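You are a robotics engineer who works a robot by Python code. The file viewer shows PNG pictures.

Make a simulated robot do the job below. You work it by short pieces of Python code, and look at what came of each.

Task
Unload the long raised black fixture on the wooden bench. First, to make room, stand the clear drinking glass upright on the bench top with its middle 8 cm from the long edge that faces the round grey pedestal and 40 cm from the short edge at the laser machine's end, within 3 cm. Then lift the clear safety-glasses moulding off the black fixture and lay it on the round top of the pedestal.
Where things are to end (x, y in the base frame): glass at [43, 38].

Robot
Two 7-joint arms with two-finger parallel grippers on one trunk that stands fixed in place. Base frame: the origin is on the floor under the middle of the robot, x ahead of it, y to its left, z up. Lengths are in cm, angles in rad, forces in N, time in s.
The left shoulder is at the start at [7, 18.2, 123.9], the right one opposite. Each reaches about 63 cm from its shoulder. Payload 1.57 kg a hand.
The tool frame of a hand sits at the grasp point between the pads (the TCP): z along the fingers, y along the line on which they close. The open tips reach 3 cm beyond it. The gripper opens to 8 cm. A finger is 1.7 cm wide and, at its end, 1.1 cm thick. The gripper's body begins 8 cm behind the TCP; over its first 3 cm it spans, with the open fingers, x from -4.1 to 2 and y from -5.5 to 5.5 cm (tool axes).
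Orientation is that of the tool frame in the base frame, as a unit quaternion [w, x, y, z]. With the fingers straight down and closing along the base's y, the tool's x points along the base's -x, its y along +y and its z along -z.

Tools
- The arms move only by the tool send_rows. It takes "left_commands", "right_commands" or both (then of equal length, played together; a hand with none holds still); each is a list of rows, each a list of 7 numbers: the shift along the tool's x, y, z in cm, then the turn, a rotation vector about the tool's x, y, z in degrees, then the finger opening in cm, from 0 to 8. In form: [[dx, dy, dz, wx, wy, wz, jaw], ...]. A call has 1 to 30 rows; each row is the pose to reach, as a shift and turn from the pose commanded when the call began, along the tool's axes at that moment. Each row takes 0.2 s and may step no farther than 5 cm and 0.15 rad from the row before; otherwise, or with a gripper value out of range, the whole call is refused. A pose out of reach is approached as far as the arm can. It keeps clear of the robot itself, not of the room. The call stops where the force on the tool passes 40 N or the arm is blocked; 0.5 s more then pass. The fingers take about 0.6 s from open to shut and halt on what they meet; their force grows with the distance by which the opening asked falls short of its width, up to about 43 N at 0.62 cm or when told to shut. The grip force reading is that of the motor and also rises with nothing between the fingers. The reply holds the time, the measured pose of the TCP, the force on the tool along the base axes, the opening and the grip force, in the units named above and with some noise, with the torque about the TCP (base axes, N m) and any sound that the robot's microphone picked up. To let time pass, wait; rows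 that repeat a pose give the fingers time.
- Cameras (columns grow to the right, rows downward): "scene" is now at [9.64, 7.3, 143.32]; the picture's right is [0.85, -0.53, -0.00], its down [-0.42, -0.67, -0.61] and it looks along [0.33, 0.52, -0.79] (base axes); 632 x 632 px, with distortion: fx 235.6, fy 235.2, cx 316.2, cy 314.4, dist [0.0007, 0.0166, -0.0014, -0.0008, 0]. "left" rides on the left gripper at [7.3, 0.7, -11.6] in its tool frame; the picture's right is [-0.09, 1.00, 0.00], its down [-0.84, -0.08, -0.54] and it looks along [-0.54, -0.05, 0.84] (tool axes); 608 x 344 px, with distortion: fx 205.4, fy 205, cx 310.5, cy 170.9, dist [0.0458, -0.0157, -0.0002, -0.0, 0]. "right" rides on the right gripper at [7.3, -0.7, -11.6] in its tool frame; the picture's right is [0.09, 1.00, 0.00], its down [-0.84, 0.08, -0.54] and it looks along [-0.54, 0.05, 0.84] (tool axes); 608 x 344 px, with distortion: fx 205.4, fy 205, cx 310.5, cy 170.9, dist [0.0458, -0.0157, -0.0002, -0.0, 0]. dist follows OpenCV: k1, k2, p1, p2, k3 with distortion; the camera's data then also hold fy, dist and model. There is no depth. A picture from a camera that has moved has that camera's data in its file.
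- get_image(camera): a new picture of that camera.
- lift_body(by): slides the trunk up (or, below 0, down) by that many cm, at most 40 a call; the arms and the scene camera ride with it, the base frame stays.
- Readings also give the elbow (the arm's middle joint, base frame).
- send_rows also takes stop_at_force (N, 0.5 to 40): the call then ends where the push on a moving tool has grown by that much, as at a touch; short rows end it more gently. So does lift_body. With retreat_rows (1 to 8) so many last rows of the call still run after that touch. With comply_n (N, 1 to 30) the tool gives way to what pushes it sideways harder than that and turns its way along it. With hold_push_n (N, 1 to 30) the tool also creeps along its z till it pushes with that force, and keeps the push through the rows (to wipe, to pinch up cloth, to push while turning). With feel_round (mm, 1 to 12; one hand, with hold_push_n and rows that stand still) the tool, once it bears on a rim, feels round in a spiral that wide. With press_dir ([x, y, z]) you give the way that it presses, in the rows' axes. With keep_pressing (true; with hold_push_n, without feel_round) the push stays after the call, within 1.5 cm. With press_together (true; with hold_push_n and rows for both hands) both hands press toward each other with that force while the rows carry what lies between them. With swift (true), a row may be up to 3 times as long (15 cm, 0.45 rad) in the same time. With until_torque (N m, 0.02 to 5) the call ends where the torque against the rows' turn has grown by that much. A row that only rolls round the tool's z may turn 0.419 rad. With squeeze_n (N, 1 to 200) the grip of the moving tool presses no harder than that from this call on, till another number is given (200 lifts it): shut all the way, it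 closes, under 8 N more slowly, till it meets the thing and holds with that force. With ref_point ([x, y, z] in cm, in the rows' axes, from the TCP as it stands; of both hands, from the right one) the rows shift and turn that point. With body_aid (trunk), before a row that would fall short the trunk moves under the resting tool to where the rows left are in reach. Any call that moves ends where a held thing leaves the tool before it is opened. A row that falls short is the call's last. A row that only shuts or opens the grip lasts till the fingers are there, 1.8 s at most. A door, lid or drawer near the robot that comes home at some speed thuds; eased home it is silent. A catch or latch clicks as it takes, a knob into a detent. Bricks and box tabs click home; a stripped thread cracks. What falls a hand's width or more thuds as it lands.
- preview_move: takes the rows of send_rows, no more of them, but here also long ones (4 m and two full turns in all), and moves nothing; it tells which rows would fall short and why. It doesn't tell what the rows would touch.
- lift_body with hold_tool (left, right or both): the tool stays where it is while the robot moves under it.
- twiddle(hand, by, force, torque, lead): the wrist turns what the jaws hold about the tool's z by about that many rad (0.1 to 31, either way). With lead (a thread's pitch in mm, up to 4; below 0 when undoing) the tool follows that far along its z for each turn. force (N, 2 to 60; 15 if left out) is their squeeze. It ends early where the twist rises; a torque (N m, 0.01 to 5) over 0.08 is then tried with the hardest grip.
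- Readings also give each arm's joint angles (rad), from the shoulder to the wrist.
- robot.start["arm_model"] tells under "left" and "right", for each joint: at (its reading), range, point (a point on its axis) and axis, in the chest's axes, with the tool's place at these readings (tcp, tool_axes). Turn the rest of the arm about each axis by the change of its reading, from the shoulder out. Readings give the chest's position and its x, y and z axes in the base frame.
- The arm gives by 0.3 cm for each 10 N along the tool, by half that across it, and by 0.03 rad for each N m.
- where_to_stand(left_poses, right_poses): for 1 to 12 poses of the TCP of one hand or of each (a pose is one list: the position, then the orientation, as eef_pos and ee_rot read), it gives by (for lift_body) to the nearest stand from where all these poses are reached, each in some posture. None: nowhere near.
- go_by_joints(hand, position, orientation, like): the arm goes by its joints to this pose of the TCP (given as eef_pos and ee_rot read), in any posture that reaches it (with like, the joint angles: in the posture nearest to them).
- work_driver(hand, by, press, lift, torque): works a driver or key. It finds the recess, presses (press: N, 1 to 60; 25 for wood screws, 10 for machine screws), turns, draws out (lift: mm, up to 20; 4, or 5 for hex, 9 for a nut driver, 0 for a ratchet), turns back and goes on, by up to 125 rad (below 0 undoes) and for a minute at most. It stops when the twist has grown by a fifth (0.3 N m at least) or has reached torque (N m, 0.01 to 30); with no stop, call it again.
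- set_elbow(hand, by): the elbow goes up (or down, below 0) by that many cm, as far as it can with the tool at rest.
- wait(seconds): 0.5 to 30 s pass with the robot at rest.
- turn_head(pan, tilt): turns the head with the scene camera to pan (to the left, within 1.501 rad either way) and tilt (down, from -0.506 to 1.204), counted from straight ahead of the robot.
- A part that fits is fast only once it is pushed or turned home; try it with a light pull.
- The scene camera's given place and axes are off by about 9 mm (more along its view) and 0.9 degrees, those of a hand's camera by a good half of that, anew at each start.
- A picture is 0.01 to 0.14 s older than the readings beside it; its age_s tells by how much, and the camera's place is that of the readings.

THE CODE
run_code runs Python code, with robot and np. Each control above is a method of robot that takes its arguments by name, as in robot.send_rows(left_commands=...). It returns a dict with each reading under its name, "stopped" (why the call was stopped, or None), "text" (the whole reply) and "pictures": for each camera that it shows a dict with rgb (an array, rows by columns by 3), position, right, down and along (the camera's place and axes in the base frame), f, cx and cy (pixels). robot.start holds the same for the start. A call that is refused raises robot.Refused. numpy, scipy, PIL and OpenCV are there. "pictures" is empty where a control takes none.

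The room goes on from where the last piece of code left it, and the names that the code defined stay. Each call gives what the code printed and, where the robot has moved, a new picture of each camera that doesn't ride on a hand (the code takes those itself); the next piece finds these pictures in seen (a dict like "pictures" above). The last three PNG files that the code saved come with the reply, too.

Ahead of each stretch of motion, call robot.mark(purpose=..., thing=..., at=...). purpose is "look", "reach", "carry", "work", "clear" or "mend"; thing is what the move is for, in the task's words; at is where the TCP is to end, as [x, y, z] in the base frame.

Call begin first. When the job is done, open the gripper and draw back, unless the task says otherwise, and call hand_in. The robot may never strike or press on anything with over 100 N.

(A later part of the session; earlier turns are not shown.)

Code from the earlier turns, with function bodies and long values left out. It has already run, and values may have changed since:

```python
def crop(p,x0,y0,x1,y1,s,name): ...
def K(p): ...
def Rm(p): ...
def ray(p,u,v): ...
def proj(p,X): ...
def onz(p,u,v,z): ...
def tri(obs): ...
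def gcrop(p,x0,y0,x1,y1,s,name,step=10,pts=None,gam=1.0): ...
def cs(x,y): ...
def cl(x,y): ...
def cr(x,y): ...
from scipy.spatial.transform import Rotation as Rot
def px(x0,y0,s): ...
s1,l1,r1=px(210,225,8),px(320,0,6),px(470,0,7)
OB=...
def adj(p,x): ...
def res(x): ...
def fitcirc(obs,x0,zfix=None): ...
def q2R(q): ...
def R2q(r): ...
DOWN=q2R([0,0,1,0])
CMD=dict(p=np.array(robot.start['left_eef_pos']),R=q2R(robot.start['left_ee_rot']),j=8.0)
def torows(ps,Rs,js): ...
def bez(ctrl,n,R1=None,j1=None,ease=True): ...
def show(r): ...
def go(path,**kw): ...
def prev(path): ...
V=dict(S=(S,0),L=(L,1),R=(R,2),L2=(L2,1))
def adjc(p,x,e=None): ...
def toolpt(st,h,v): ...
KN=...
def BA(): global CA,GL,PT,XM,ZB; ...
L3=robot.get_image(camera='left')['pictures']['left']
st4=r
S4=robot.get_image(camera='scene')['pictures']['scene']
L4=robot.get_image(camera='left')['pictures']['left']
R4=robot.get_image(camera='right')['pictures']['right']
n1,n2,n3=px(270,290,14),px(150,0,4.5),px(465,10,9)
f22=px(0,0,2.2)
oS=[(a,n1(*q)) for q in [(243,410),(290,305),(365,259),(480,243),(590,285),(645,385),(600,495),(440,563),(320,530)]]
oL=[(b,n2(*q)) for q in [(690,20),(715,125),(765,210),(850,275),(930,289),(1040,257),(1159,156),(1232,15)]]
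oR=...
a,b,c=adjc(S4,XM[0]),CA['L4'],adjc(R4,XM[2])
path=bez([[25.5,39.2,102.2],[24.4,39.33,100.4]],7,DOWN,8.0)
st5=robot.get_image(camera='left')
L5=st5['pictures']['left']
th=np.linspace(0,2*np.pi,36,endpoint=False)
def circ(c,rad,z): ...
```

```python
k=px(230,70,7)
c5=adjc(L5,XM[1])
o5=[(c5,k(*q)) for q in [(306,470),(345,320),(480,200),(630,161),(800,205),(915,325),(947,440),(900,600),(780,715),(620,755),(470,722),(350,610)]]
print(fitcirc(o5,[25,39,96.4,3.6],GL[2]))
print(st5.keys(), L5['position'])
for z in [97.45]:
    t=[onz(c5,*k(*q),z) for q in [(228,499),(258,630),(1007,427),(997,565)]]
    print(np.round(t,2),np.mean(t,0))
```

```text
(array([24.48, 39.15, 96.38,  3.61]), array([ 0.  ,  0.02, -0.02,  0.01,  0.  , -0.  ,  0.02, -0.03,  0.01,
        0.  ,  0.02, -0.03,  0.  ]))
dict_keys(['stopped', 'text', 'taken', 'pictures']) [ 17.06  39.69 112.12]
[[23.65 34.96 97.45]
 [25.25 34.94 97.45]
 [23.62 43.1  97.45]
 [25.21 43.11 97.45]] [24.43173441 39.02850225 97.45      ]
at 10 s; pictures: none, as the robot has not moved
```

```python
p0=CMD['p'].copy(); d=np.array([0.07,0.12,0])
ps=[p0+d+[0,0,-z] for z in (0.5,1.0,1.6,2.4,3.2,4.0,4.7)]
r=go((ps,[DOWN]*len(ps),[8.0]*len(ps)),stop_at_force=5)
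if not r['stopped']:
    r=go(([CMD['p']],[DOWN],[0.0]))
st6=r
L6=robot.get_image(camera='left')['pictures']['left']
R6=robot.get_image(camera='right')['pictures']['right']
gcrop(L6,0,0,608,344,2.2,'a.png',step=20)
gcrop(R6,465,10,565,110,9,'c.png')
```

```text
clock: 12.2
left_eef_pos: [24.39, 39.35, 95.82]
left_ee_rot: [0.0, 0.0, 1.0, -0.001]
left_force: [-0.5, -0.6, -0.6]
left_moment: [0.0, -0.03, 0.0]
left_finger_gap: 7.99
left_gripper_force: 0.1
left_joint angles: [0.675, 1.77, -1.147, 1.906, 1.571, -1.082, 0.173]
left_elbow: [6.41, 39.71, 126.16]
right_eef_pos: [32.91, 1.28, 128.32]
right_ee_rot: [-0.001, 0.0, 1.0, -0.001]
right_force: [0.9, 0.7, -0.1]
right_moment: [0.01, -0.05, 0.0]
right_finger_gap: 7.98
right_gripper_force: 0.0
right_joint angles: [2.402, -0.152, -1.7, 0.7, 2.33, -2.016, 0.976]
right_elbow: [21.56, -12.72, 139.26]
left joints allow a turn about the tool's z of: [3.142, -2.793]
trunk travel left (down, up): [-87.6, 6.4]
chest position: [0.08, 0.28, 123.86]
chest axes: [[1.0, 0.0, -0.0018], [0.0, 1.0, -0.0023], [0.0018, 0.0023, 1.0]]
head pan, tilt: [1.012, 0.908]
clock: 13.2
left_eef_pos: [24.5, 39.44, 95.75]
left_ee_rot: [-0.001, 0.0, 1.0, -0.002]
left_force: [-0.6, -0.4, -0.2]
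left_mean force: [-0.44, -0.44, 1.04]
left_moment: [0.03, 0.01, 0.04]
left_finger_gap: 7.41
left_gripper_force: 43.0
left_joint angles: [0.675, 1.766, -1.143, 1.901, 1.573, -1.089, 0.171]
left_elbow: [6.41, 39.71, 126.16]
right_eef_pos: [32.9, 1.2, 128.4]
right_ee_rot: [-0.001, 0.0, 1.0, -0.001]
right_force: [0.4, -0.8, 0.4]
right_mean force: [0.33, 0.09, 0.09]
right_moment: [-0.02, -0.01, 0.03]
right_finger_gap: 7.98
right_gripper_force: 0.0
right_joint angles: [2.4, -0.154, -1.702, 0.696, 2.33, -2.016, 0.974]
right_elbow: [21.68, -12.74, 139.09]
left joints allow a turn about the tool's z of: [3.142, -2.793]
trunk travel left (down, up): [-87.6, 6.4]
chest position: [0.16, 0.14, 123.81]
chest axes: [[1.0, 0.0, -0.0013], [0.0, 1.0, -0.0017], [0.0013, 0.0017, 1.0]]
head pan, tilt: [1.012, 0.908]
at 13 s; pictures: scene, a.png, c.png
```

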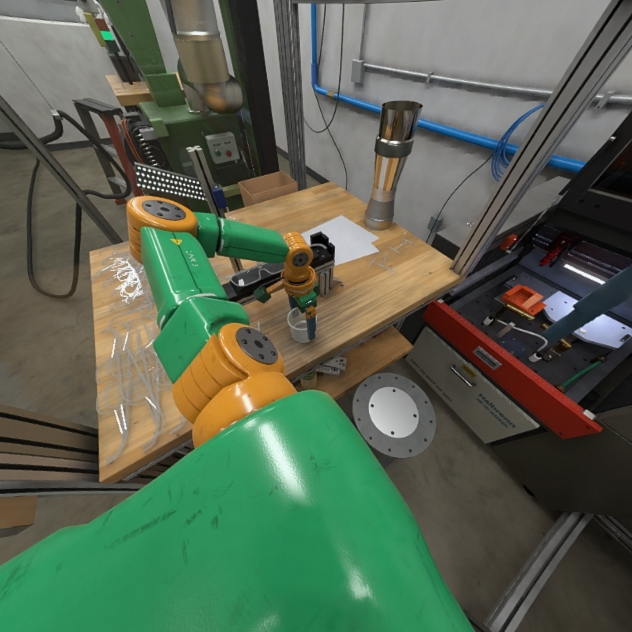

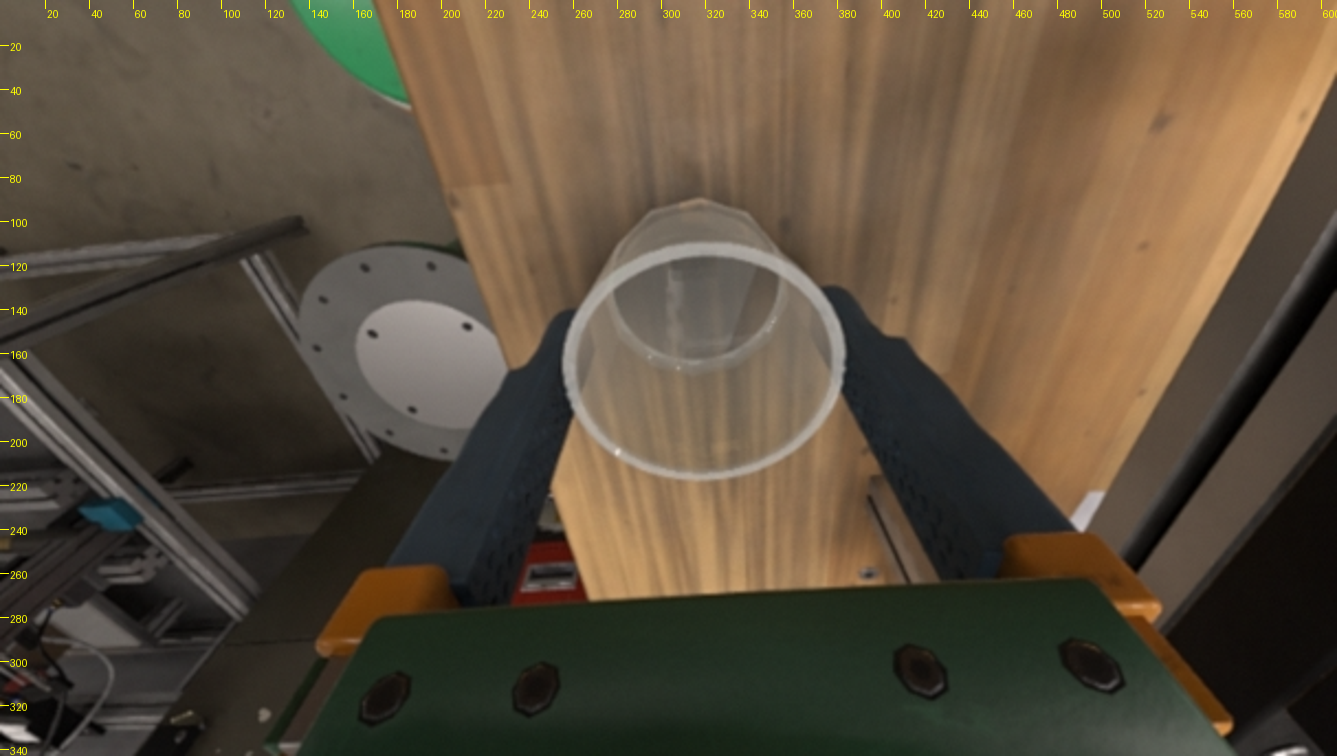

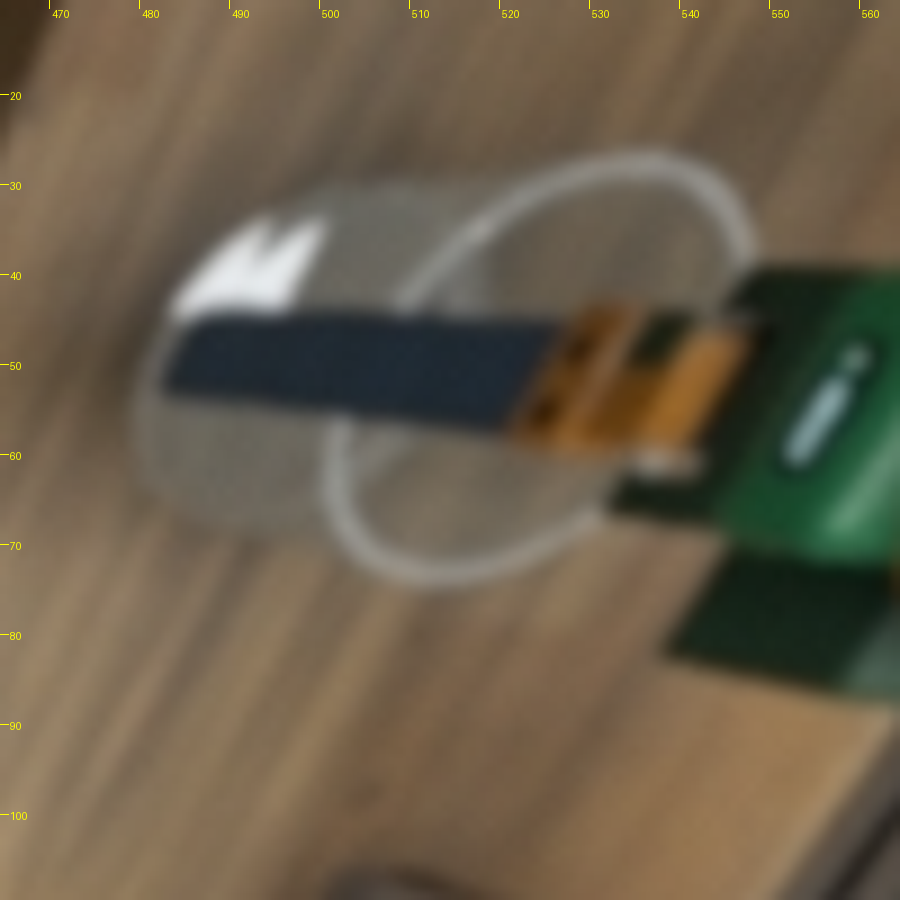

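```python
print(CMD)
zg=CMD['p'][2]
path=bez([[24.5,39.4,zg+4.2],[42.9,38.1,zg+3.6],[42.9,38.1,zg+0.7]],14)
prev(path)
prev(([[42.9,38.1,zg-0.3],[42.9,38.1,zg+2],[42.9,38.1,zg+5],[41,38.1,zg+9]],[DOWN]*4,[0]*4))
```

```text
{'p': array([24.47, 39.45, 95.7 ]), 'R': Rotation.from_matrix(array([[-1.,  0.,  0.],
                            [ 0.,  1.,  0.],
                            [ 0.,  0., -1.]])), 'j': 0.0}
every row is in reach
every row is in reach
at 13 s; pictures: scene
```

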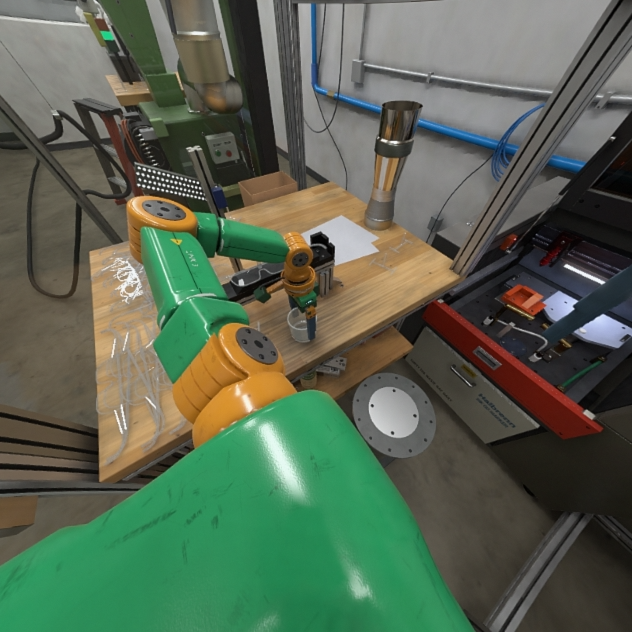

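```python
robot.mark(purpose='carry',thing='clear drinking glass',at=[42.9,38.1,95.7])
r=go(path)
st7=r
L7=robot.get_image(camera='left')['pictures']['left']
R7=robot.get_image(camera='right')['pictures']['right']
S7=robot.get_image(camera='scene')['pictures']['scene']
gcrop(L7,0,0,608,344,2.2,'a.png',step=20)
gcrop(R7,420,80,560,200,7,'b.png')
gcrop(S7,120,130,400,360,4.5,'c.png')
```

```text
clock: 17.2
left_eef_pos: [42.88, 38.04, 96.52]
left_ee_rot: [-0.001, 0.0, 1.0, -0.003]
left_force: [0.0, -0.2, -1.7]
left_moment: [0.0, -0.03, 0.04]
left_finger_gap: 7.41
left_gripper_force: 42.9
left_joint angles: [1.18, 0.784, -0.949, 0.696, 1.14, -1.566, -0.173]
left_elbow: [22.86, 32.18, 118.62]
right_eef_pos: [32.92, 1.23, 128.5]
right_ee_rot: [-0.001, 0.0, 1.0, -0.001]
right_force: [0.7, 0.5, 0.1]
right_moment: [-0.01, 0.03, 0.03]
right_finger_gap: 7.98
right_gripper_force: 0.0
right_joint angles: [2.405, -0.15, -1.698, 0.707, 2.334, -2.014, 0.983]
right_elbow: [21.71, -12.86, 139.54]
left joints allow a turn about the tool's z of: [2.793, -3.142]
trunk travel left (down, up): [-87.6, 6.4]
chest position: [0.28, 0.32, 124.05]
chest axes: [[1.0, 0.0, -0.003], [0.0, 1.0, -0.0023], [0.003, 0.0023, 1.0]]
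head pan, tilt: [1.012, 0.908]
at 17 s; pictures: scene, a.png, b.png, c.png
```

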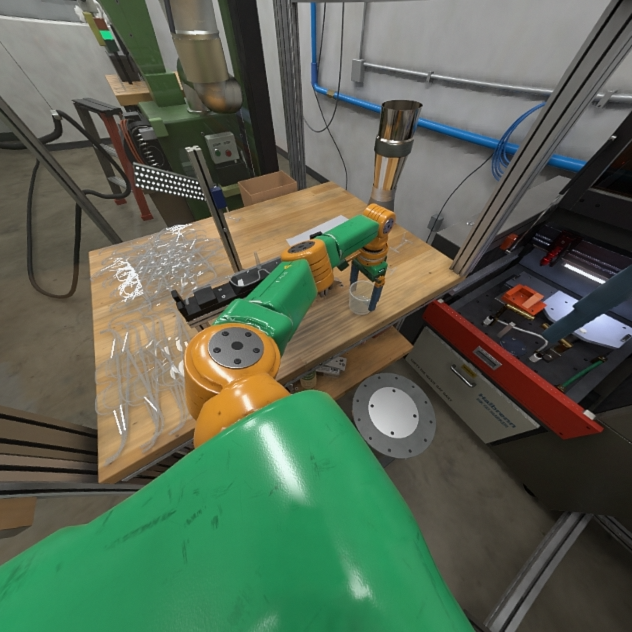

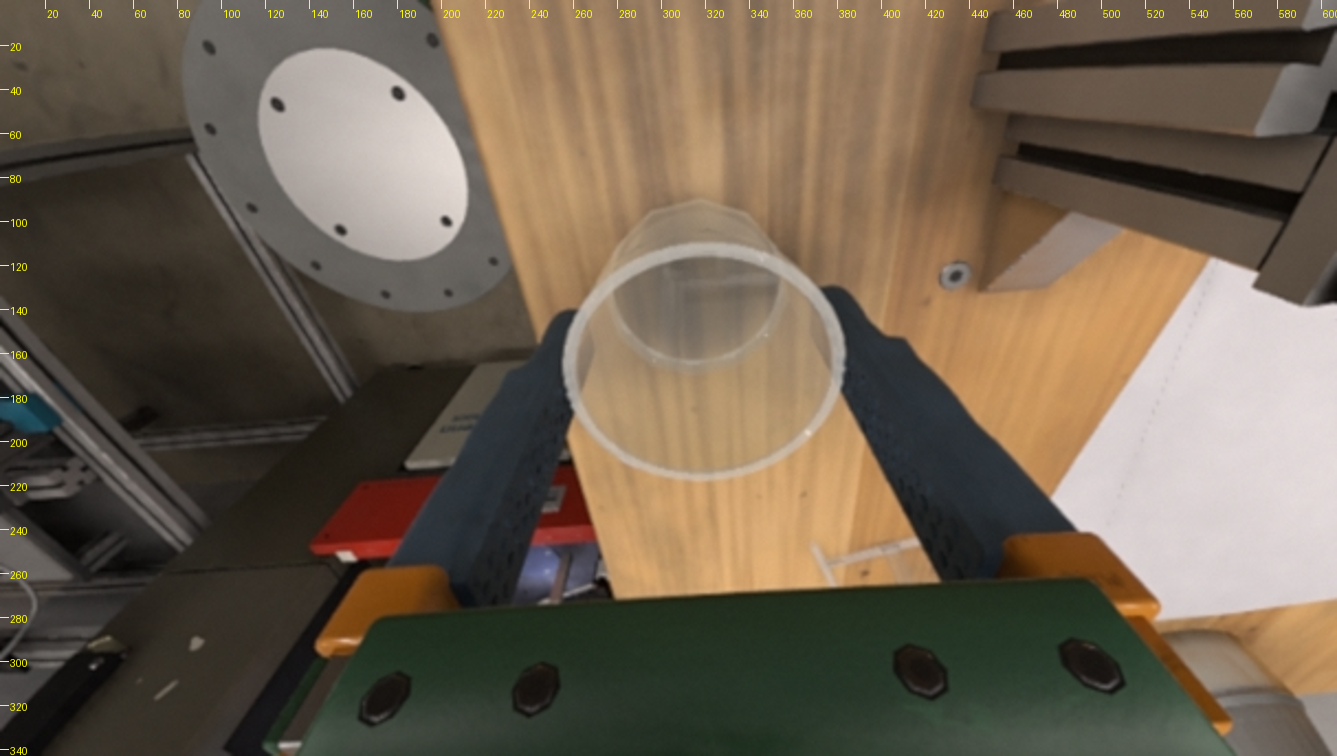

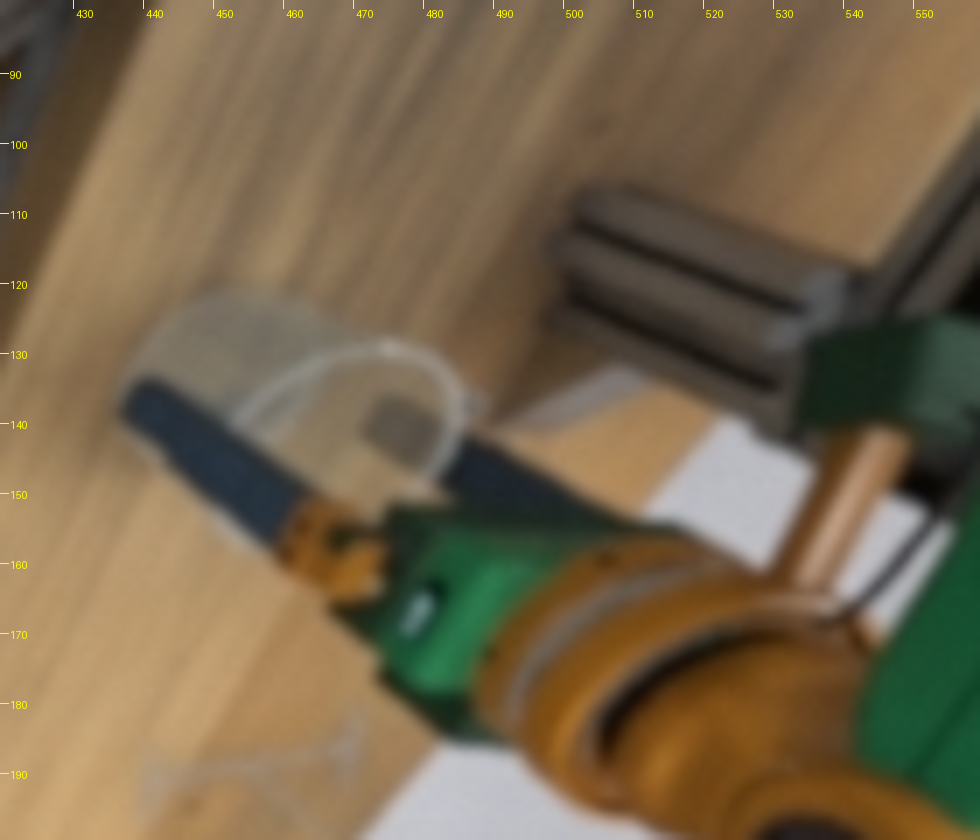

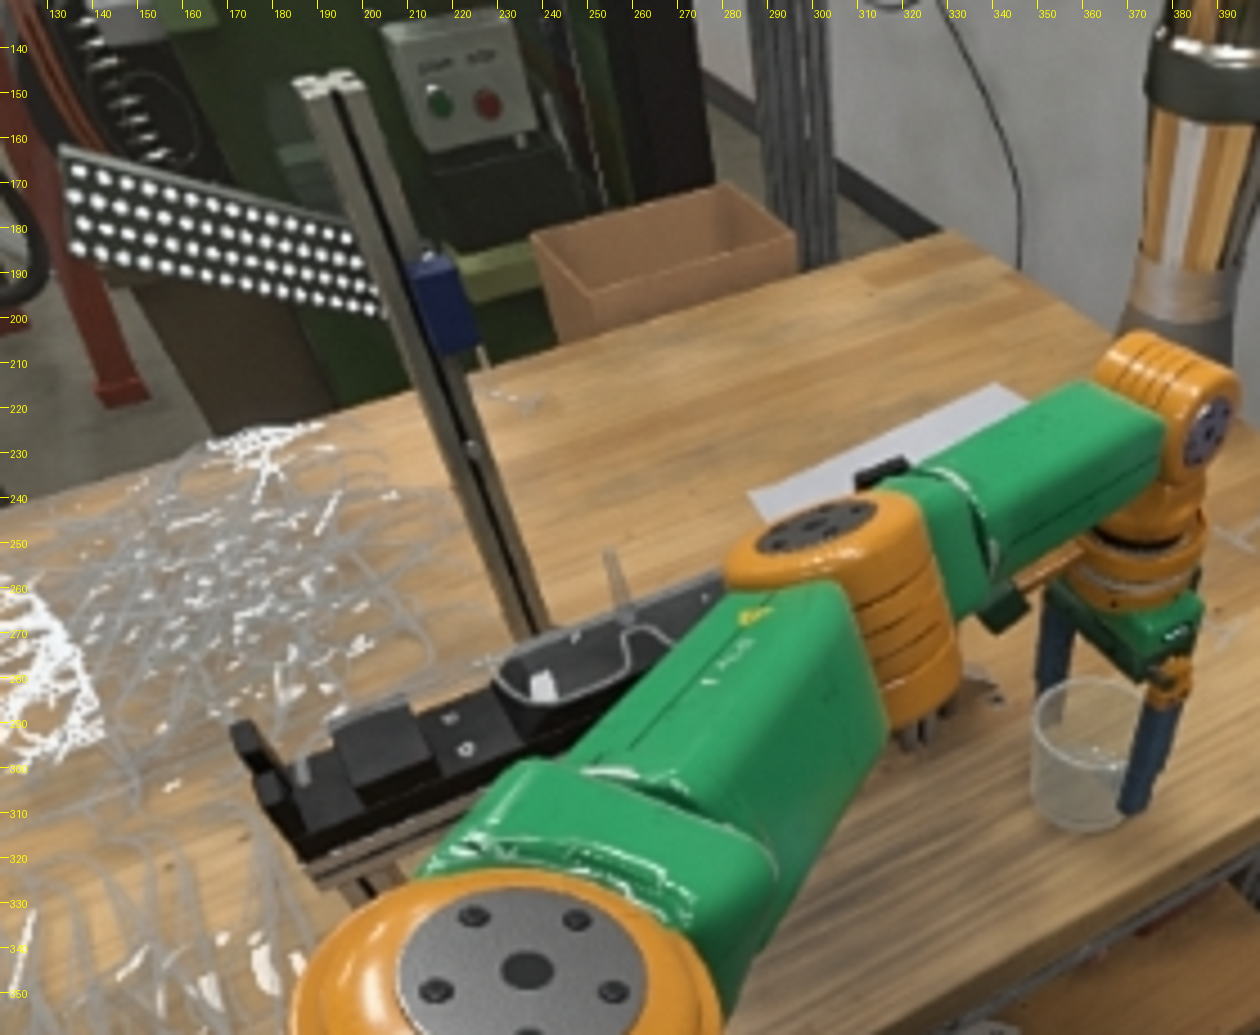

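```python
p0=CMD['p'].copy()
ps=[p0+[0,0,-z] for z in (0.35,0.6,0.8,0.95)]
r=go((ps,[DOWN]*4,[0.0]*4),stop_at_force=4)
if abs(r['left_eef_pos'][2]-95.7)<0.3:
    robot.mark(purpose='clear',thing='clear drinking glass',at=[42.9,38.1,100.8])
    r=go(([CMD['p']],[CMD['R']],[8.0]))
st8=r
L8=robot.get_image(camera='left')['pictures']['left']
gcrop(L8,200,60,440,250,5,'a.png')
gcrop(S7,160,240,290,335,9,'b.png',gam=0.7)
```

```text
clock: 18.7
left_eef_pos: [42.81, 38.06, 95.7]
left_ee_rot: [0.0, 0.0, 1.0, -0.002]
left_force: [0.4, -0.8, -0.3]
left_moment: [0.01, -0.03, -0.04]
left_finger_gap: 7.41
left_gripper_force: 42.4
left_joint angles: [1.171, 0.766, -0.948, 0.658, 1.134, -1.541, -0.192]
left_elbow: [23.25, 32.05, 118.59]
right_eef_pos: [32.91, 1.22, 128.47]
right_ee_rot: [-0.001, 0.0, 1.0, -0.001]
right_force: [0.3, 0.4, -0.6]
right_moment: [-0.02, -0.04, 0.01]
right_finger_gap: 7.98
right_gripper_force: 0.0
right_joint angles: [2.405, -0.152, -1.698, 0.703, 2.334, -2.016, 0.981]
right_elbow: [21.71, -12.86, 139.54]
left joints allow a turn about the tool's z of: [2.793, -3.316]
trunk travel left (down, up): [-87.6, 6.4]
chest position: [0.26, 0.29, 124.05]
chest axes: [[1.0, 0.0, -0.0028], [0.0, 1.0, -0.002], [0.0028, 0.002, 1.0]]
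head pan, tilt: [1.012, 0.908]
stopped in row 4 (left hand): the force on the tool changed by as much as was asked; the commanded pose now lies on the row's line, as far along as the tool got
clock: 19.3
left_eef_pos: [42.79, 38.01, 95.67]
left_ee_rot: [-0.001, 0.0, 1.0, -0.002]
left_force: [-0.1, -0.1, 0.3]
left_mean force: [0.01, -0.26, 0.38]
left_moment: [0.0, 0.0, 0.0]
left_finger_gap: 8.01
left_gripper_force: 0.2
left_joint angles: [1.169, 0.768, -0.948, 0.661, 1.134, -1.543, -0.19]
left_elbow: [23.04, 31.93, 118.31]
right_eef_pos: [32.92, 1.2, 128.49]
right_ee_rot: [-0.001, 0.0, 1.0, -0.001]
right_force: [0.3, -0.3, -0.3]
right_mean force: [-0.13, 0.48, 0.05]
right_moment: [-0.01, -0.01, 0.01]
right_finger_gap: 7.98
right_gripper_force: 0.0
right_joint angles: [2.405, -0.152, -1.698, 0.705, 2.334, -2.016, 0.981]
right_elbow: [21.71, -12.86, 139.54]
left joints allow a turn about the tool's z of: [2.793, -3.316]
trunk travel left (down, up): [-87.6, 6.4]
chest position: [0.26, 0.28, 124.05]
chest axes: [[1.0, 0.0, -0.0029], [0.0, 1.0, -0.002], [0.0029, 0.002, 1.0]]
head pan, tilt: [1.012, 0.908]
at 19 s; pictures: scene, a.png, b.png
```

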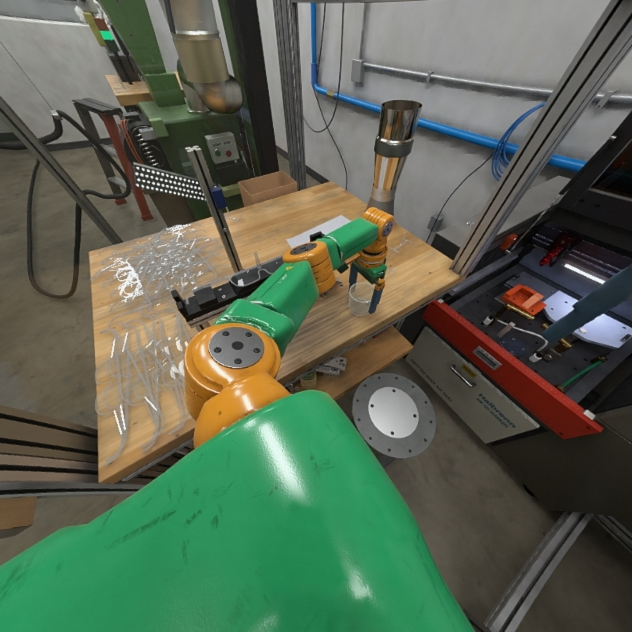

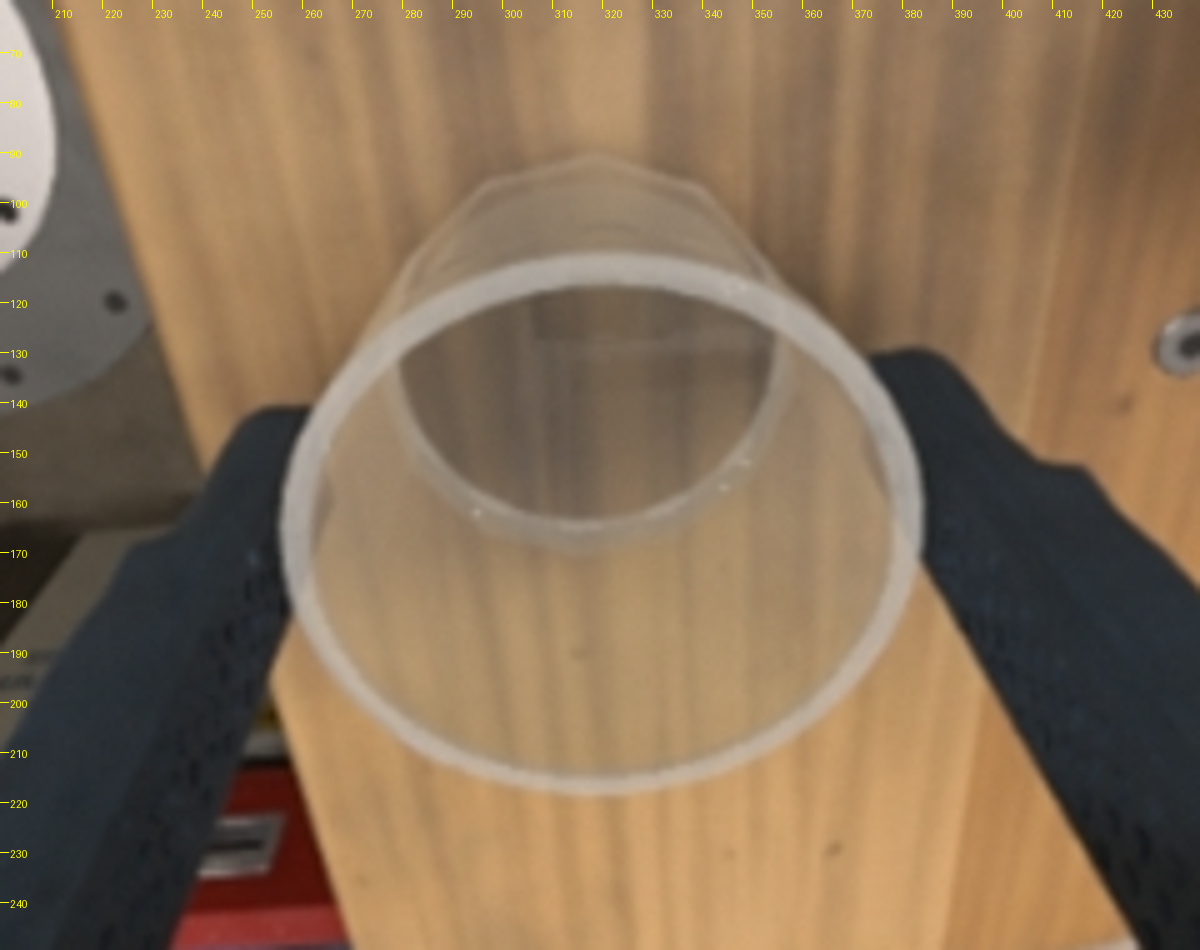

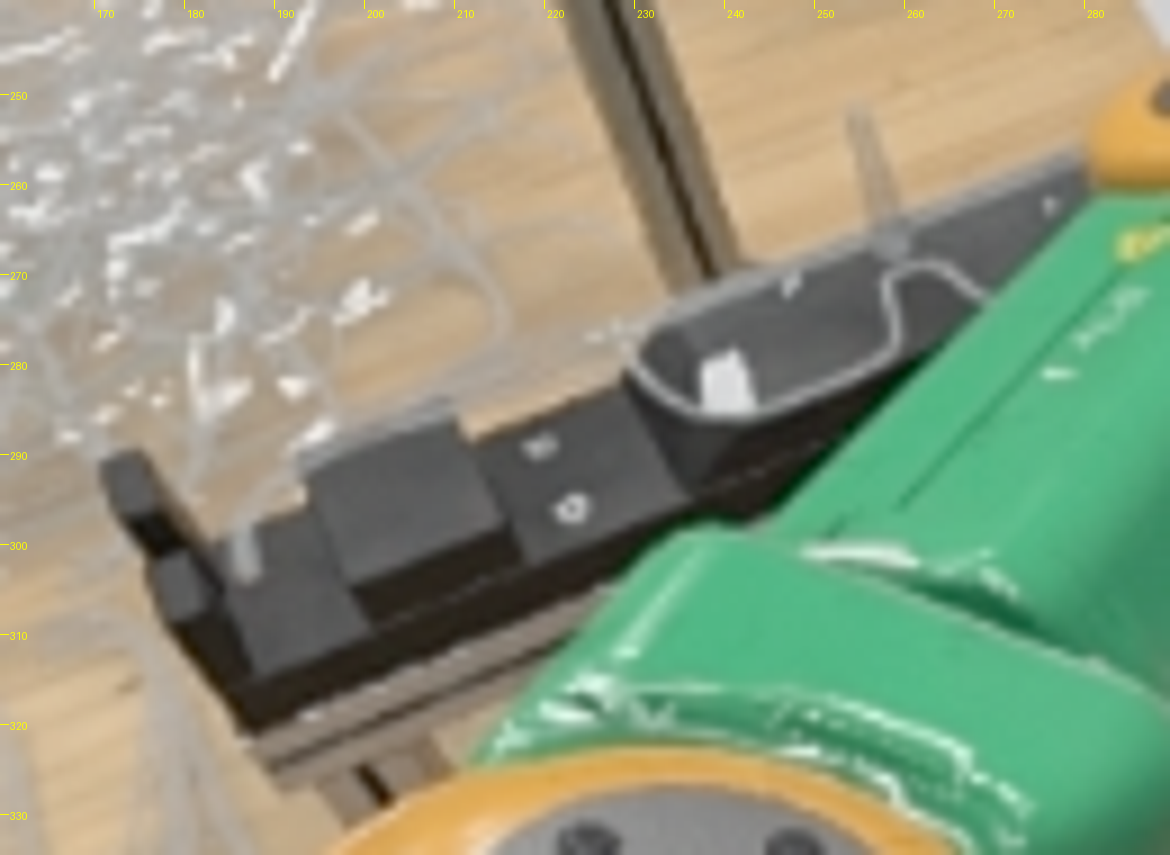

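```python
print('top',tri([(CA['S'],*s1(368,222)),(CA['L'],*l1(1025,320))]),'base',PT['spruebase'])
def ony(p,u,v,y):
    o,d=ray(p,u,v); return (o+d*(y-o[1])/d[1]).round(1)
c7=adjc(S7,XM[0]); k7=px(120,130,4.5)
print('led',[ony(c7,*k7(*q),66) for q in [(62,147),(70,255),(355,225),(385,315),(330,85)]])
k8=px(160,240,9)
print('left tip',onz(c7,*k8(247,580),104),[onz(c7,*k8(*q),103.25).round(1) for q in [(572,508),(540,446),(257,675)]])
save=dict(CMD)
up=bez([[CMD['p'][0],CMD['p'][1],100.8]],5,DOWN)
CMD.update(p=up[0][-1],R=DOWN)
over=bez([[39,38,110],[23,44,117.5],[20.6,52.6,116],[20.6,52.6,113.4]],15,DOWN,3.0)
CMD.update(save)
print(np.round(over[0],1))
prev((up[0]+over[0],up[1]+over[1],up[2]+over[2]))
```

```text
top (array([ 20.57,  52.71, 109.37]), [0.01, 0.01]) base [ 20.59589105  52.53620843 105.13157124]
led [array([  6.6,  66. , 126.4]), array([  4.7,  66. , 122.8]), array([ 16.2,  66. , 121.5]), array([ 15.9,  66. , 117.3]), array([ 17.4,  66. , 126.8])]
left tip [  2.41410407  51.04502809 104.        ] [array([ 10. ,  49.9, 103.2]), array([ 10. ,  52.5, 103.2]), array([  1.8,  48.6, 103.2])]
[[ 42.6  38.1 101.2]
 [ 42.1  38.1 102.3]
 [ 41.1  38.3 103.8]
 [ 39.6  38.7 105.6]
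 [ 37.6  39.3 107.5]
 [ 35.4  40.3 109.4]
 [ 32.9  41.5 111.1]
 [ 30.3  42.9 112.6]
 [ 27.7  44.6 113.8]
 [ 25.4  46.5 114.7]
 [ 23.4  48.4 115.1]
 [ 21.9  50.2 115.1]
 [ 21.   51.7 114.6]
 [ 20.6  52.5 113.8]
 [ 20.6  52.6 113.4]]
left hand would fall short: row 14, 15, 16, 17, 18, 19, 20 (row 14: the arm would meet the robot's body; short by 2.1 cm and 0.0 rad; another posture of the arm reaches the last pose; with body_aid the robot looks for a place from which the rows are in reach)
at 19 s; pictures: scene
```

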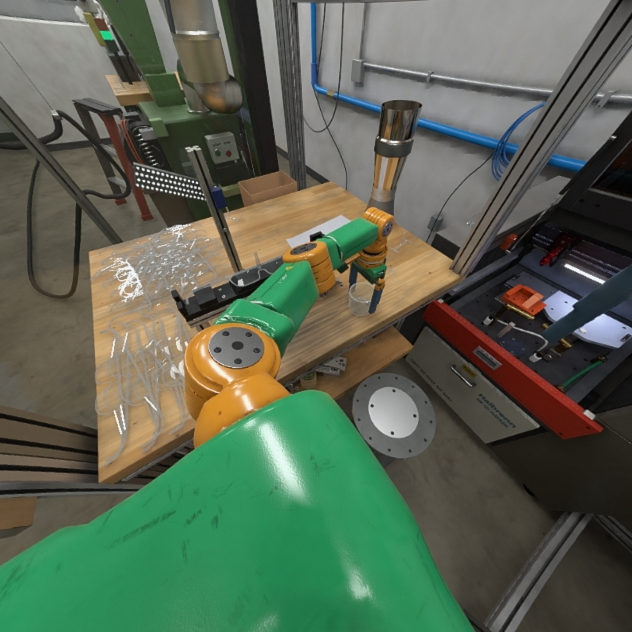

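```python
def trial(ctrl,n=15,R1=DOWN):
    save=dict(CMD); CMD.update(p=up[0][-1],R=DOWN)
    o=bez(ctrl,n,R1,3.0); CMD.update(save)
    prev((up[0]+o[0],up[1]+o[1],up[2]+o[2])); return o
E=[20.6,52.6,113.2]
for c_ in ([[30,38,103],[20,38,114],[20.6,48,115],E],
           [[22,38,103],[18,38,116],E],
           [[34,38,106],[21,42,115],E],
           [[36,40,108],[24,48,114],E]):
    o=trial(c_)
for yaw in (-30,-15,15,30):
    print(yaw); trial([[36,39,108],[23,46,115],E],R1=Rot.from_euler('z',yaw,degrees=True)*DOWN)
```

```text
every row is in reach
every row is in reach
every row is in reach
every row is in reach
-30
every row is in reach
-15
every row is in reach
15
left hand would fall short: row 15, 16, 17 (row 15: the arm would meet the robot's body; short by 3.1 cm and 0.035 rad; another posture of the arm reaches the last pose; with body_aid the robot looks for a place from which the rows are in reach)
30
left hand would fall short: row 15 (row 15: the arm would meet the robot's body; short by 3.1 cm and 0.052 rad; another posture of the arm reaches the last pose; with body_aid the robot looks for a place from which the rows are in reach)
at 19 s; pictures: scene
```

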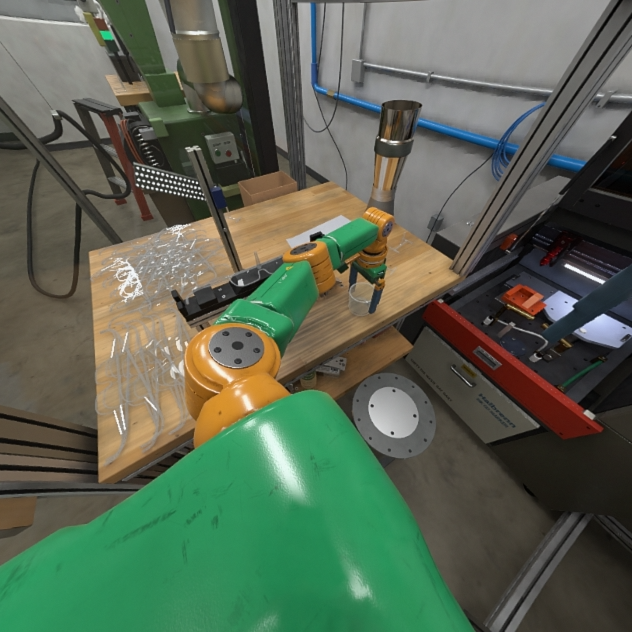

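```python
robot.mark(purpose='clear',thing='clear drinking glass',at=[42.8,38.1,100.8])
r=go(up)
over=bez([[32,38,105],[20.6,42,116],[20.6,52.6,113.5]],15,DOWN,3.0)
t=robot.preview_move(left_commands=torows(*over))['text']; print(t)
if not r['stopped'] and 'every row' in t:
    robot.mark(purpose='reach',thing='clear safety-glasses moulding',at=[20.6,52.6,108.8])
    r=go(over)
st9=r
L9=robot.get_image(camera='left')['pictures']['left']
R9=robot.get_image(camera='right')['pictures']['right']
S9=robot.get_image(camera='scene')['pictures']['scene']
gcrop(L9,0,0,608,344,2.2,'a.png',step=20)
gcrop(S9,160,180,400,340,5,'b.png')
gcrop(L9,250,70,390,190,8,'c.png',pts=proj(adjc(L9,XM[1]),[PT['spruebase'],[20.57,52.71,109.37]]))
```

```text
clock: 21.2
left_eef_pos: [42.66, 38.05, 100.9]
left_ee_rot: [0.002, -0.001, 1.0, 0.003]
left_force: [-0.2, 0.7, -0.5]
left_moment: [0.01, 0.0, 0.02]
left_finger_gap: 8.01
left_gripper_force: 0.1
left_joint angles: [1.26, 0.834, -0.925, 0.812, 1.129, -1.707, -0.124]
left_elbow: [22.71, 33.06, 120.11]
right_eef_pos: [32.91, 1.2, 128.49]
right_ee_rot: [-0.001, 0.0, 1.0, -0.001]
right_force: [0.4, -0.3, 0.5]
right_moment: [0.01, 0.01, 0.04]
right_finger_gap: 7.98
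right_gripper_force: 0.0
right_joint angles: [2.405, -0.15, -1.698, 0.705, 2.334, -2.016, 0.981]
right_elbow: [21.71, -12.86, 139.54]
left joints allow a turn about the tool's z of: [2.793, -3.142]
trunk travel left (down, up): [-87.6, 6.4]
chest position: [0.26, 0.28, 124.05]
chest axes: [[1.0, 0.0, -0.0028], [0.0, 1.0, -0.002], [0.0028, 0.002, 1.0]]
head pan, tilt: [1.012, 0.908]
every row is in reach
clock: 24.7
left_eef_pos: [20.49, 52.58, 113.58]
left_ee_rot: [0.002, 0.002, 1.0, 0.001]
left_force: [0.7, -0.8, 0.7]
left_moment: [0.02, -0.01, 0.04]
left_finger_gap: 2.92
left_gripper_force: 0.2
left_joint angles: [0.604, 1.883, -0.489, 1.115, 1.744, -1.798, -0.606]
left_elbow: [5.28, 39.5, 129.77]
right_eef_pos: [32.89, 1.18, 128.48]
right_ee_rot: [-0.001, 0.0, 1.0, -0.001]
right_force: [0.3, -0.2, 0.8]
right_moment: [0.02, 0.01, 0.01]
right_finger_gap: 7.98
right_gripper_force: 0.1
right_joint angles: [2.4, -0.147, -1.7, 0.709, 2.33, -2.012, 0.977]
right_elbow: [21.76, -12.57, 139.39]
left joints allow a turn about the tool's z of: [2.269, -3.665]
trunk travel left (down, up): [-87.6, 6.4]
chest position: [0.22, 0.43, 123.85]
chest axes: [[1.0, 0.0, -0.0016], [0.0, 1.0, -0.0025], [0.0016, 0.0025, 1.0]]
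head pan, tilt: [1.012, 0.908]
at 25 s; pictures: scene, a.png, b.png, c.png
```

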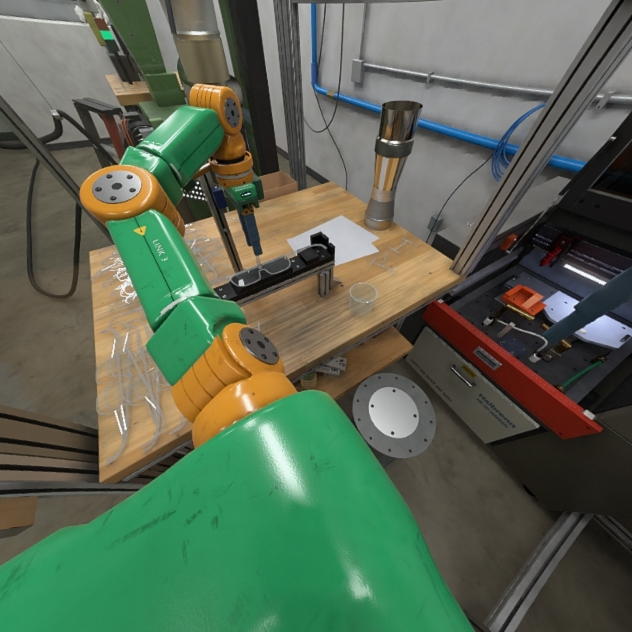

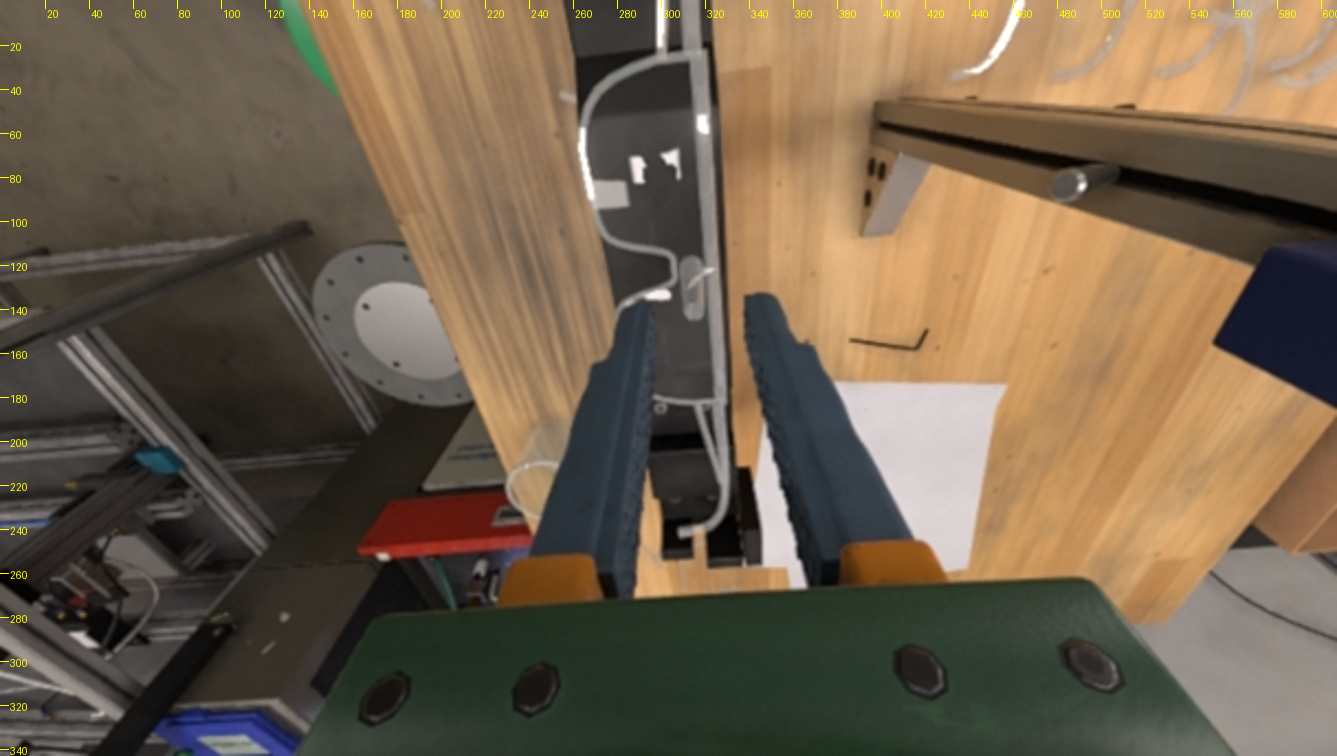

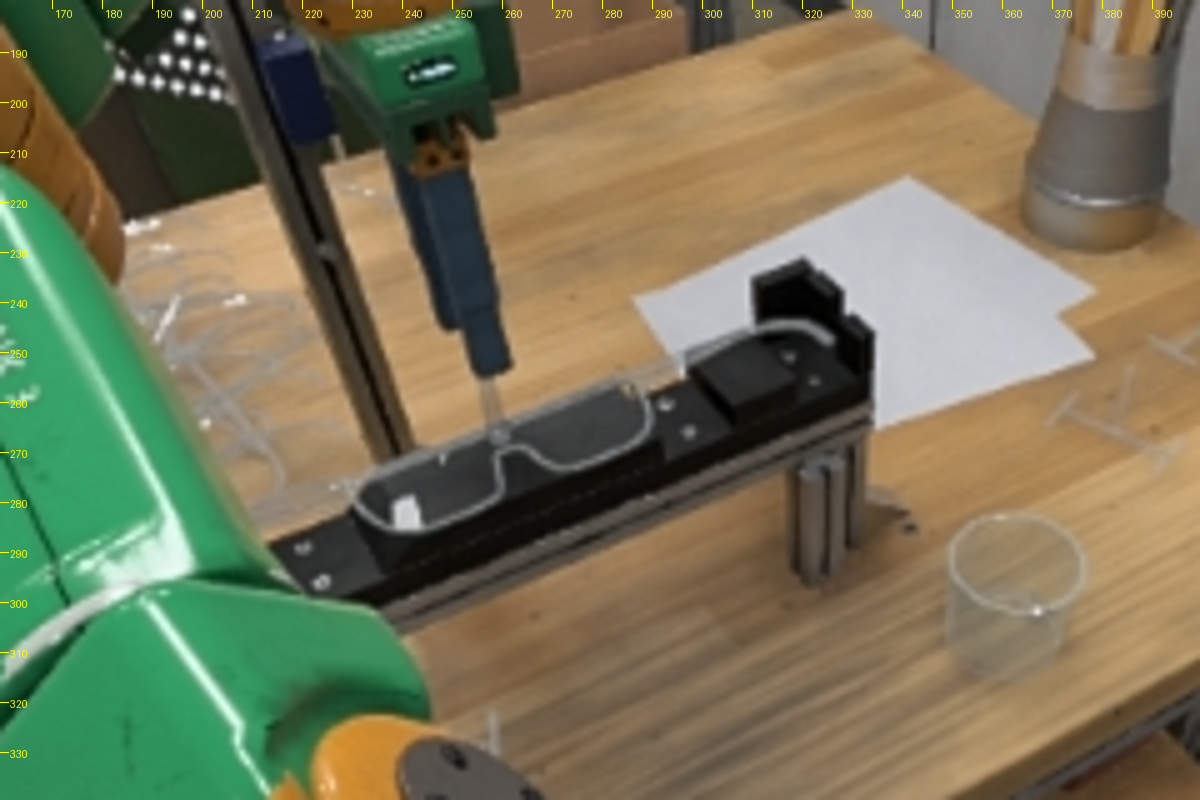

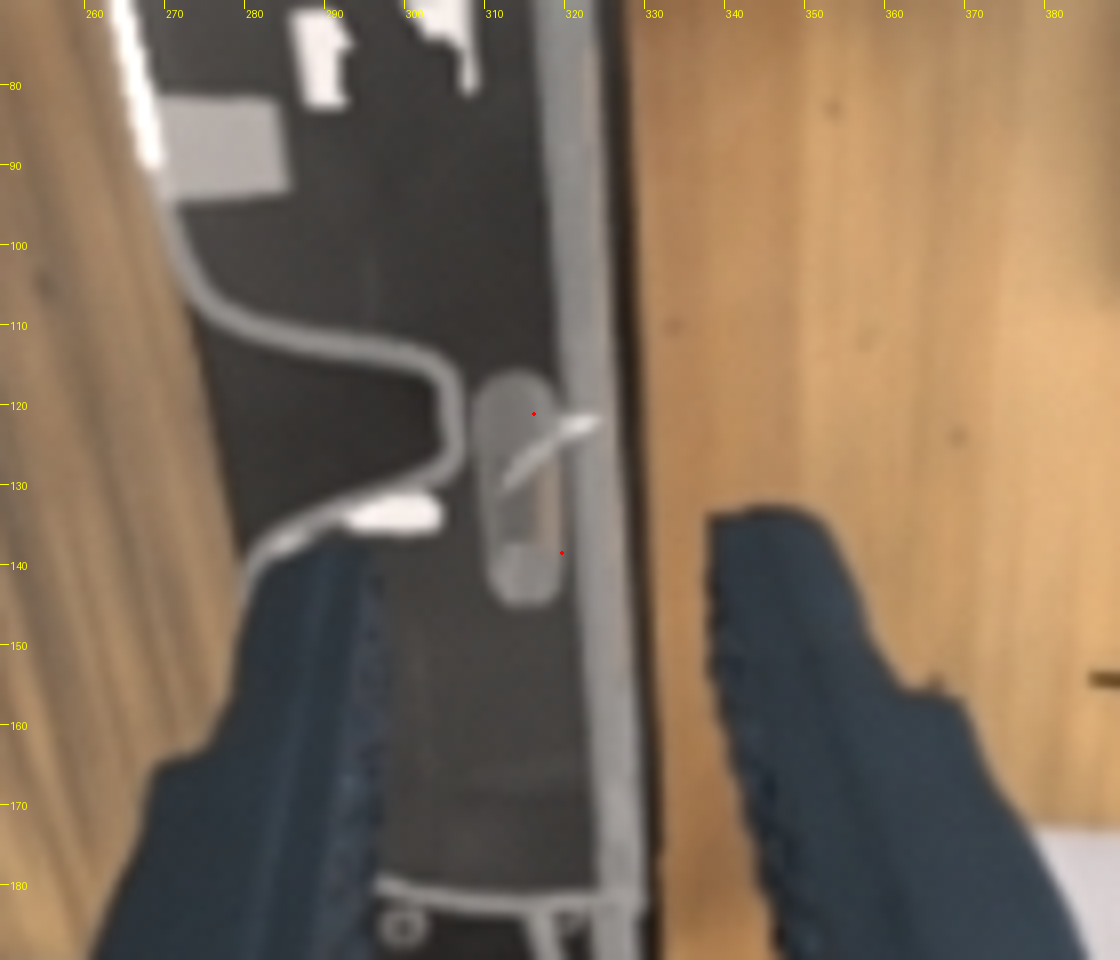

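```python
c9=adjc(L9,XM[1]); k9=px(250,70,8)
print('base',tri([(c9,*k9(516,412)),(CA['L'],*l1(872,312)),(CA['S'],*s1(399,338))]),tri([(c9,*k9(516,412)),(CA['L'],*l1(872,312))]))
print('top',tri([(c9,*k9(524,574)),(CA['L'],*l1(1025,320)),(CA['S'],*s1(368,222))]))
print([onz(c9,*k9(*q),105.3).round(2) for q in [(473,412),(560,412),(516,412)]],[onz(c9,*k9(*q),109.8).round(2) for q in [(487,574),(562,574),(524,574)]])
print('brow',[onz(c9,*k9(*q),105.2).round(2) for q in [(565,50),(585,400),(615,880)]])
# brow height from the start picture
for z in (104.5,105,105.5,106): print(z,onz(CA['L'],*l1(915,275),z).round(2),onz(c9,*k9(585,400),z).round(2))
print('finger',onz(c9,*k9(708,514),110.75), toolpt(st9,'left',[.85,1.46,2.85]))
c=adjc(S9,XM[0]); k=px(160,180,5)
print('glass',fitcirc([(c,k(*q)) for q in [(950,560),(975,522),(1012,515),(1060,530),(1083,570),(1037,610),(985,599)]],[43,38,96,3.6],96.38)[0])
```

```text
base (array([ 20.52,  52.36, 105.33]), [0.04, 0.09, 0.05]) (array([ 20.52,  52.35, 105.39]), [0.06, 0.06])
top (array([ 20.52,  52.34, 109.74]), [0.06, 0.08, 0.09])
[array([ 20.44,  51.81, 105.3 ]), array([ 20.55,  52.85, 105.3 ]), array([ 20.5 ,  52.33, 105.3 ])] [array([ 20.52,  51.96, 109.8 ]), array([ 20.59,  52.69, 109.8 ]), array([ 20.56,  52.32, 109.8 ])]
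brow [array([ 16.62,  53.2 , 105.2 ]), array([ 20.47,  53.17, 105.2 ]), array([ 27.6 ,  53.12, 105.2 ])]
104.5 [ 20.06  53.64 104.5 ] [ 20.71  53.19 104.5 ]
105 [ 20.02  53.31 105.  ] [ 20.54  53.17 105.  ]
105.5 [ 19.97  52.99 105.5 ] [ 20.36  53.16 105.5 ]
106 [ 19.92  52.66 106.  ] [ 20.19  53.14 106.  ]
finger [ 19.70580022  54.02550982 110.75      ] [ 19.657259    54.04906592 110.72956358]
glass [42.8  38.14 96.38  3.55]
at 25 s; pictures: none, as the robot has not moved
```

```python
r=go(bez([[20.6,52.38,111.5],[20.6,52.38,108.8]],6,DOWN,2.4))
if not r['stopped'] and np.linalg.norm(r['left_force'])<3:
    r=go(([CMD['p']],[DOWN],[0.0]))
st10=r
L10=robot.get_image(camera='left')['pictures']['left']
S10=robot.get_image(camera='scene')['pictures']['scene']
gcrop(L10,0,0,608,344,2.2,'a.png',step=20)
gcrop(S10,200,210,350,320,8,'b.png')
```

```text
clock: 26.4
left_eef_pos: [20.48, 52.4, 108.87]
left_ee_rot: [0.0, -0.002, 1.0, 0.001]
left_force: [0.4, 0.5, -0.2]
left_moment: [0.04, 0.0, 0.01]
left_finger_gap: 2.32
left_gripper_force: 0.0
left_joint angles: [0.744, 1.897, -0.826, 1.232, 1.812, -1.597, -0.562]
left_elbow: [4.32, 39.38, 128.69]
right_eef_pos: [32.9, 1.19, 128.47]
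right_ee_rot: [-0.001, 0.0, 1.0, -0.001]
right_force: [-0.6, -0.4, 0.9]
right_moment: [0.01, 0.02, -0.05]
right_finger_gap: 7.98
right_gripper_force: 0.0
right_joint angles: [2.4, -0.147, -1.7, 0.709, 2.33, -2.012, 0.977]
right_elbow: [21.76, -12.57, 139.39]
left joints allow a turn about the tool's z of: [2.443, -3.665]
trunk travel left (down, up): [-87.6, 6.4]
chest position: [0.23, 0.45, 123.85]
chest axes: [[1.0, 0.0, -0.0016], [0.0, 1.0, -0.0026], [0.0016, 0.0026, 1.0]]
head pan, tilt: [1.012, 0.908]
clock: 27.6
left_eef_pos: [20.52, 52.44, 108.89]
left_ee_rot: [0.001, 0.001, 1.0, 0.001]
left_force: [-0.7, -0.1, 1.6]
left_mean force: [-0.17, -0.03, 0.6]
left_moment: [0.0, -0.07, 0.02]
left_finger_gap: 0.87
left_gripper_force: 42.9
left_joint angles: [0.744, 1.895, -0.822, 1.23, 1.808, -1.595, -0.569]
left_elbow: [4.58, 39.59, 128.72]
right_eef_pos: [32.88, 1.18, 128.47]
right_ee_rot: [-0.001, 0.0, 1.0, -0.001]
right_force: [-0.8, 0.3, -0.1]
right_mean force: [-0.3, -0.02, -0.06]
right_moment: [-0.03, -0.03, 0.05]
right_finger_gap: 7.98
right_gripper_force: 0.1
right_joint angles: [2.4, -0.148, -1.7, 0.705, 2.33, -2.012, 0.977]
right_elbow: [21.76, -12.57, 139.39]
left joints allow a turn about the tool's z of: [2.443, -3.665]
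trunk travel left (down, up): [-87.6, 6.4]
chest position: [0.2, 0.41, 123.85]
chest axes: [[1.0, 0.0, -0.0013], [0.0, 1.0, -0.0024], [0.0013, 0.0024, 1.0]]
head pan, tilt: [1.012, 0.908]
at 28 s; pictures: scene, a.png, b.png
```

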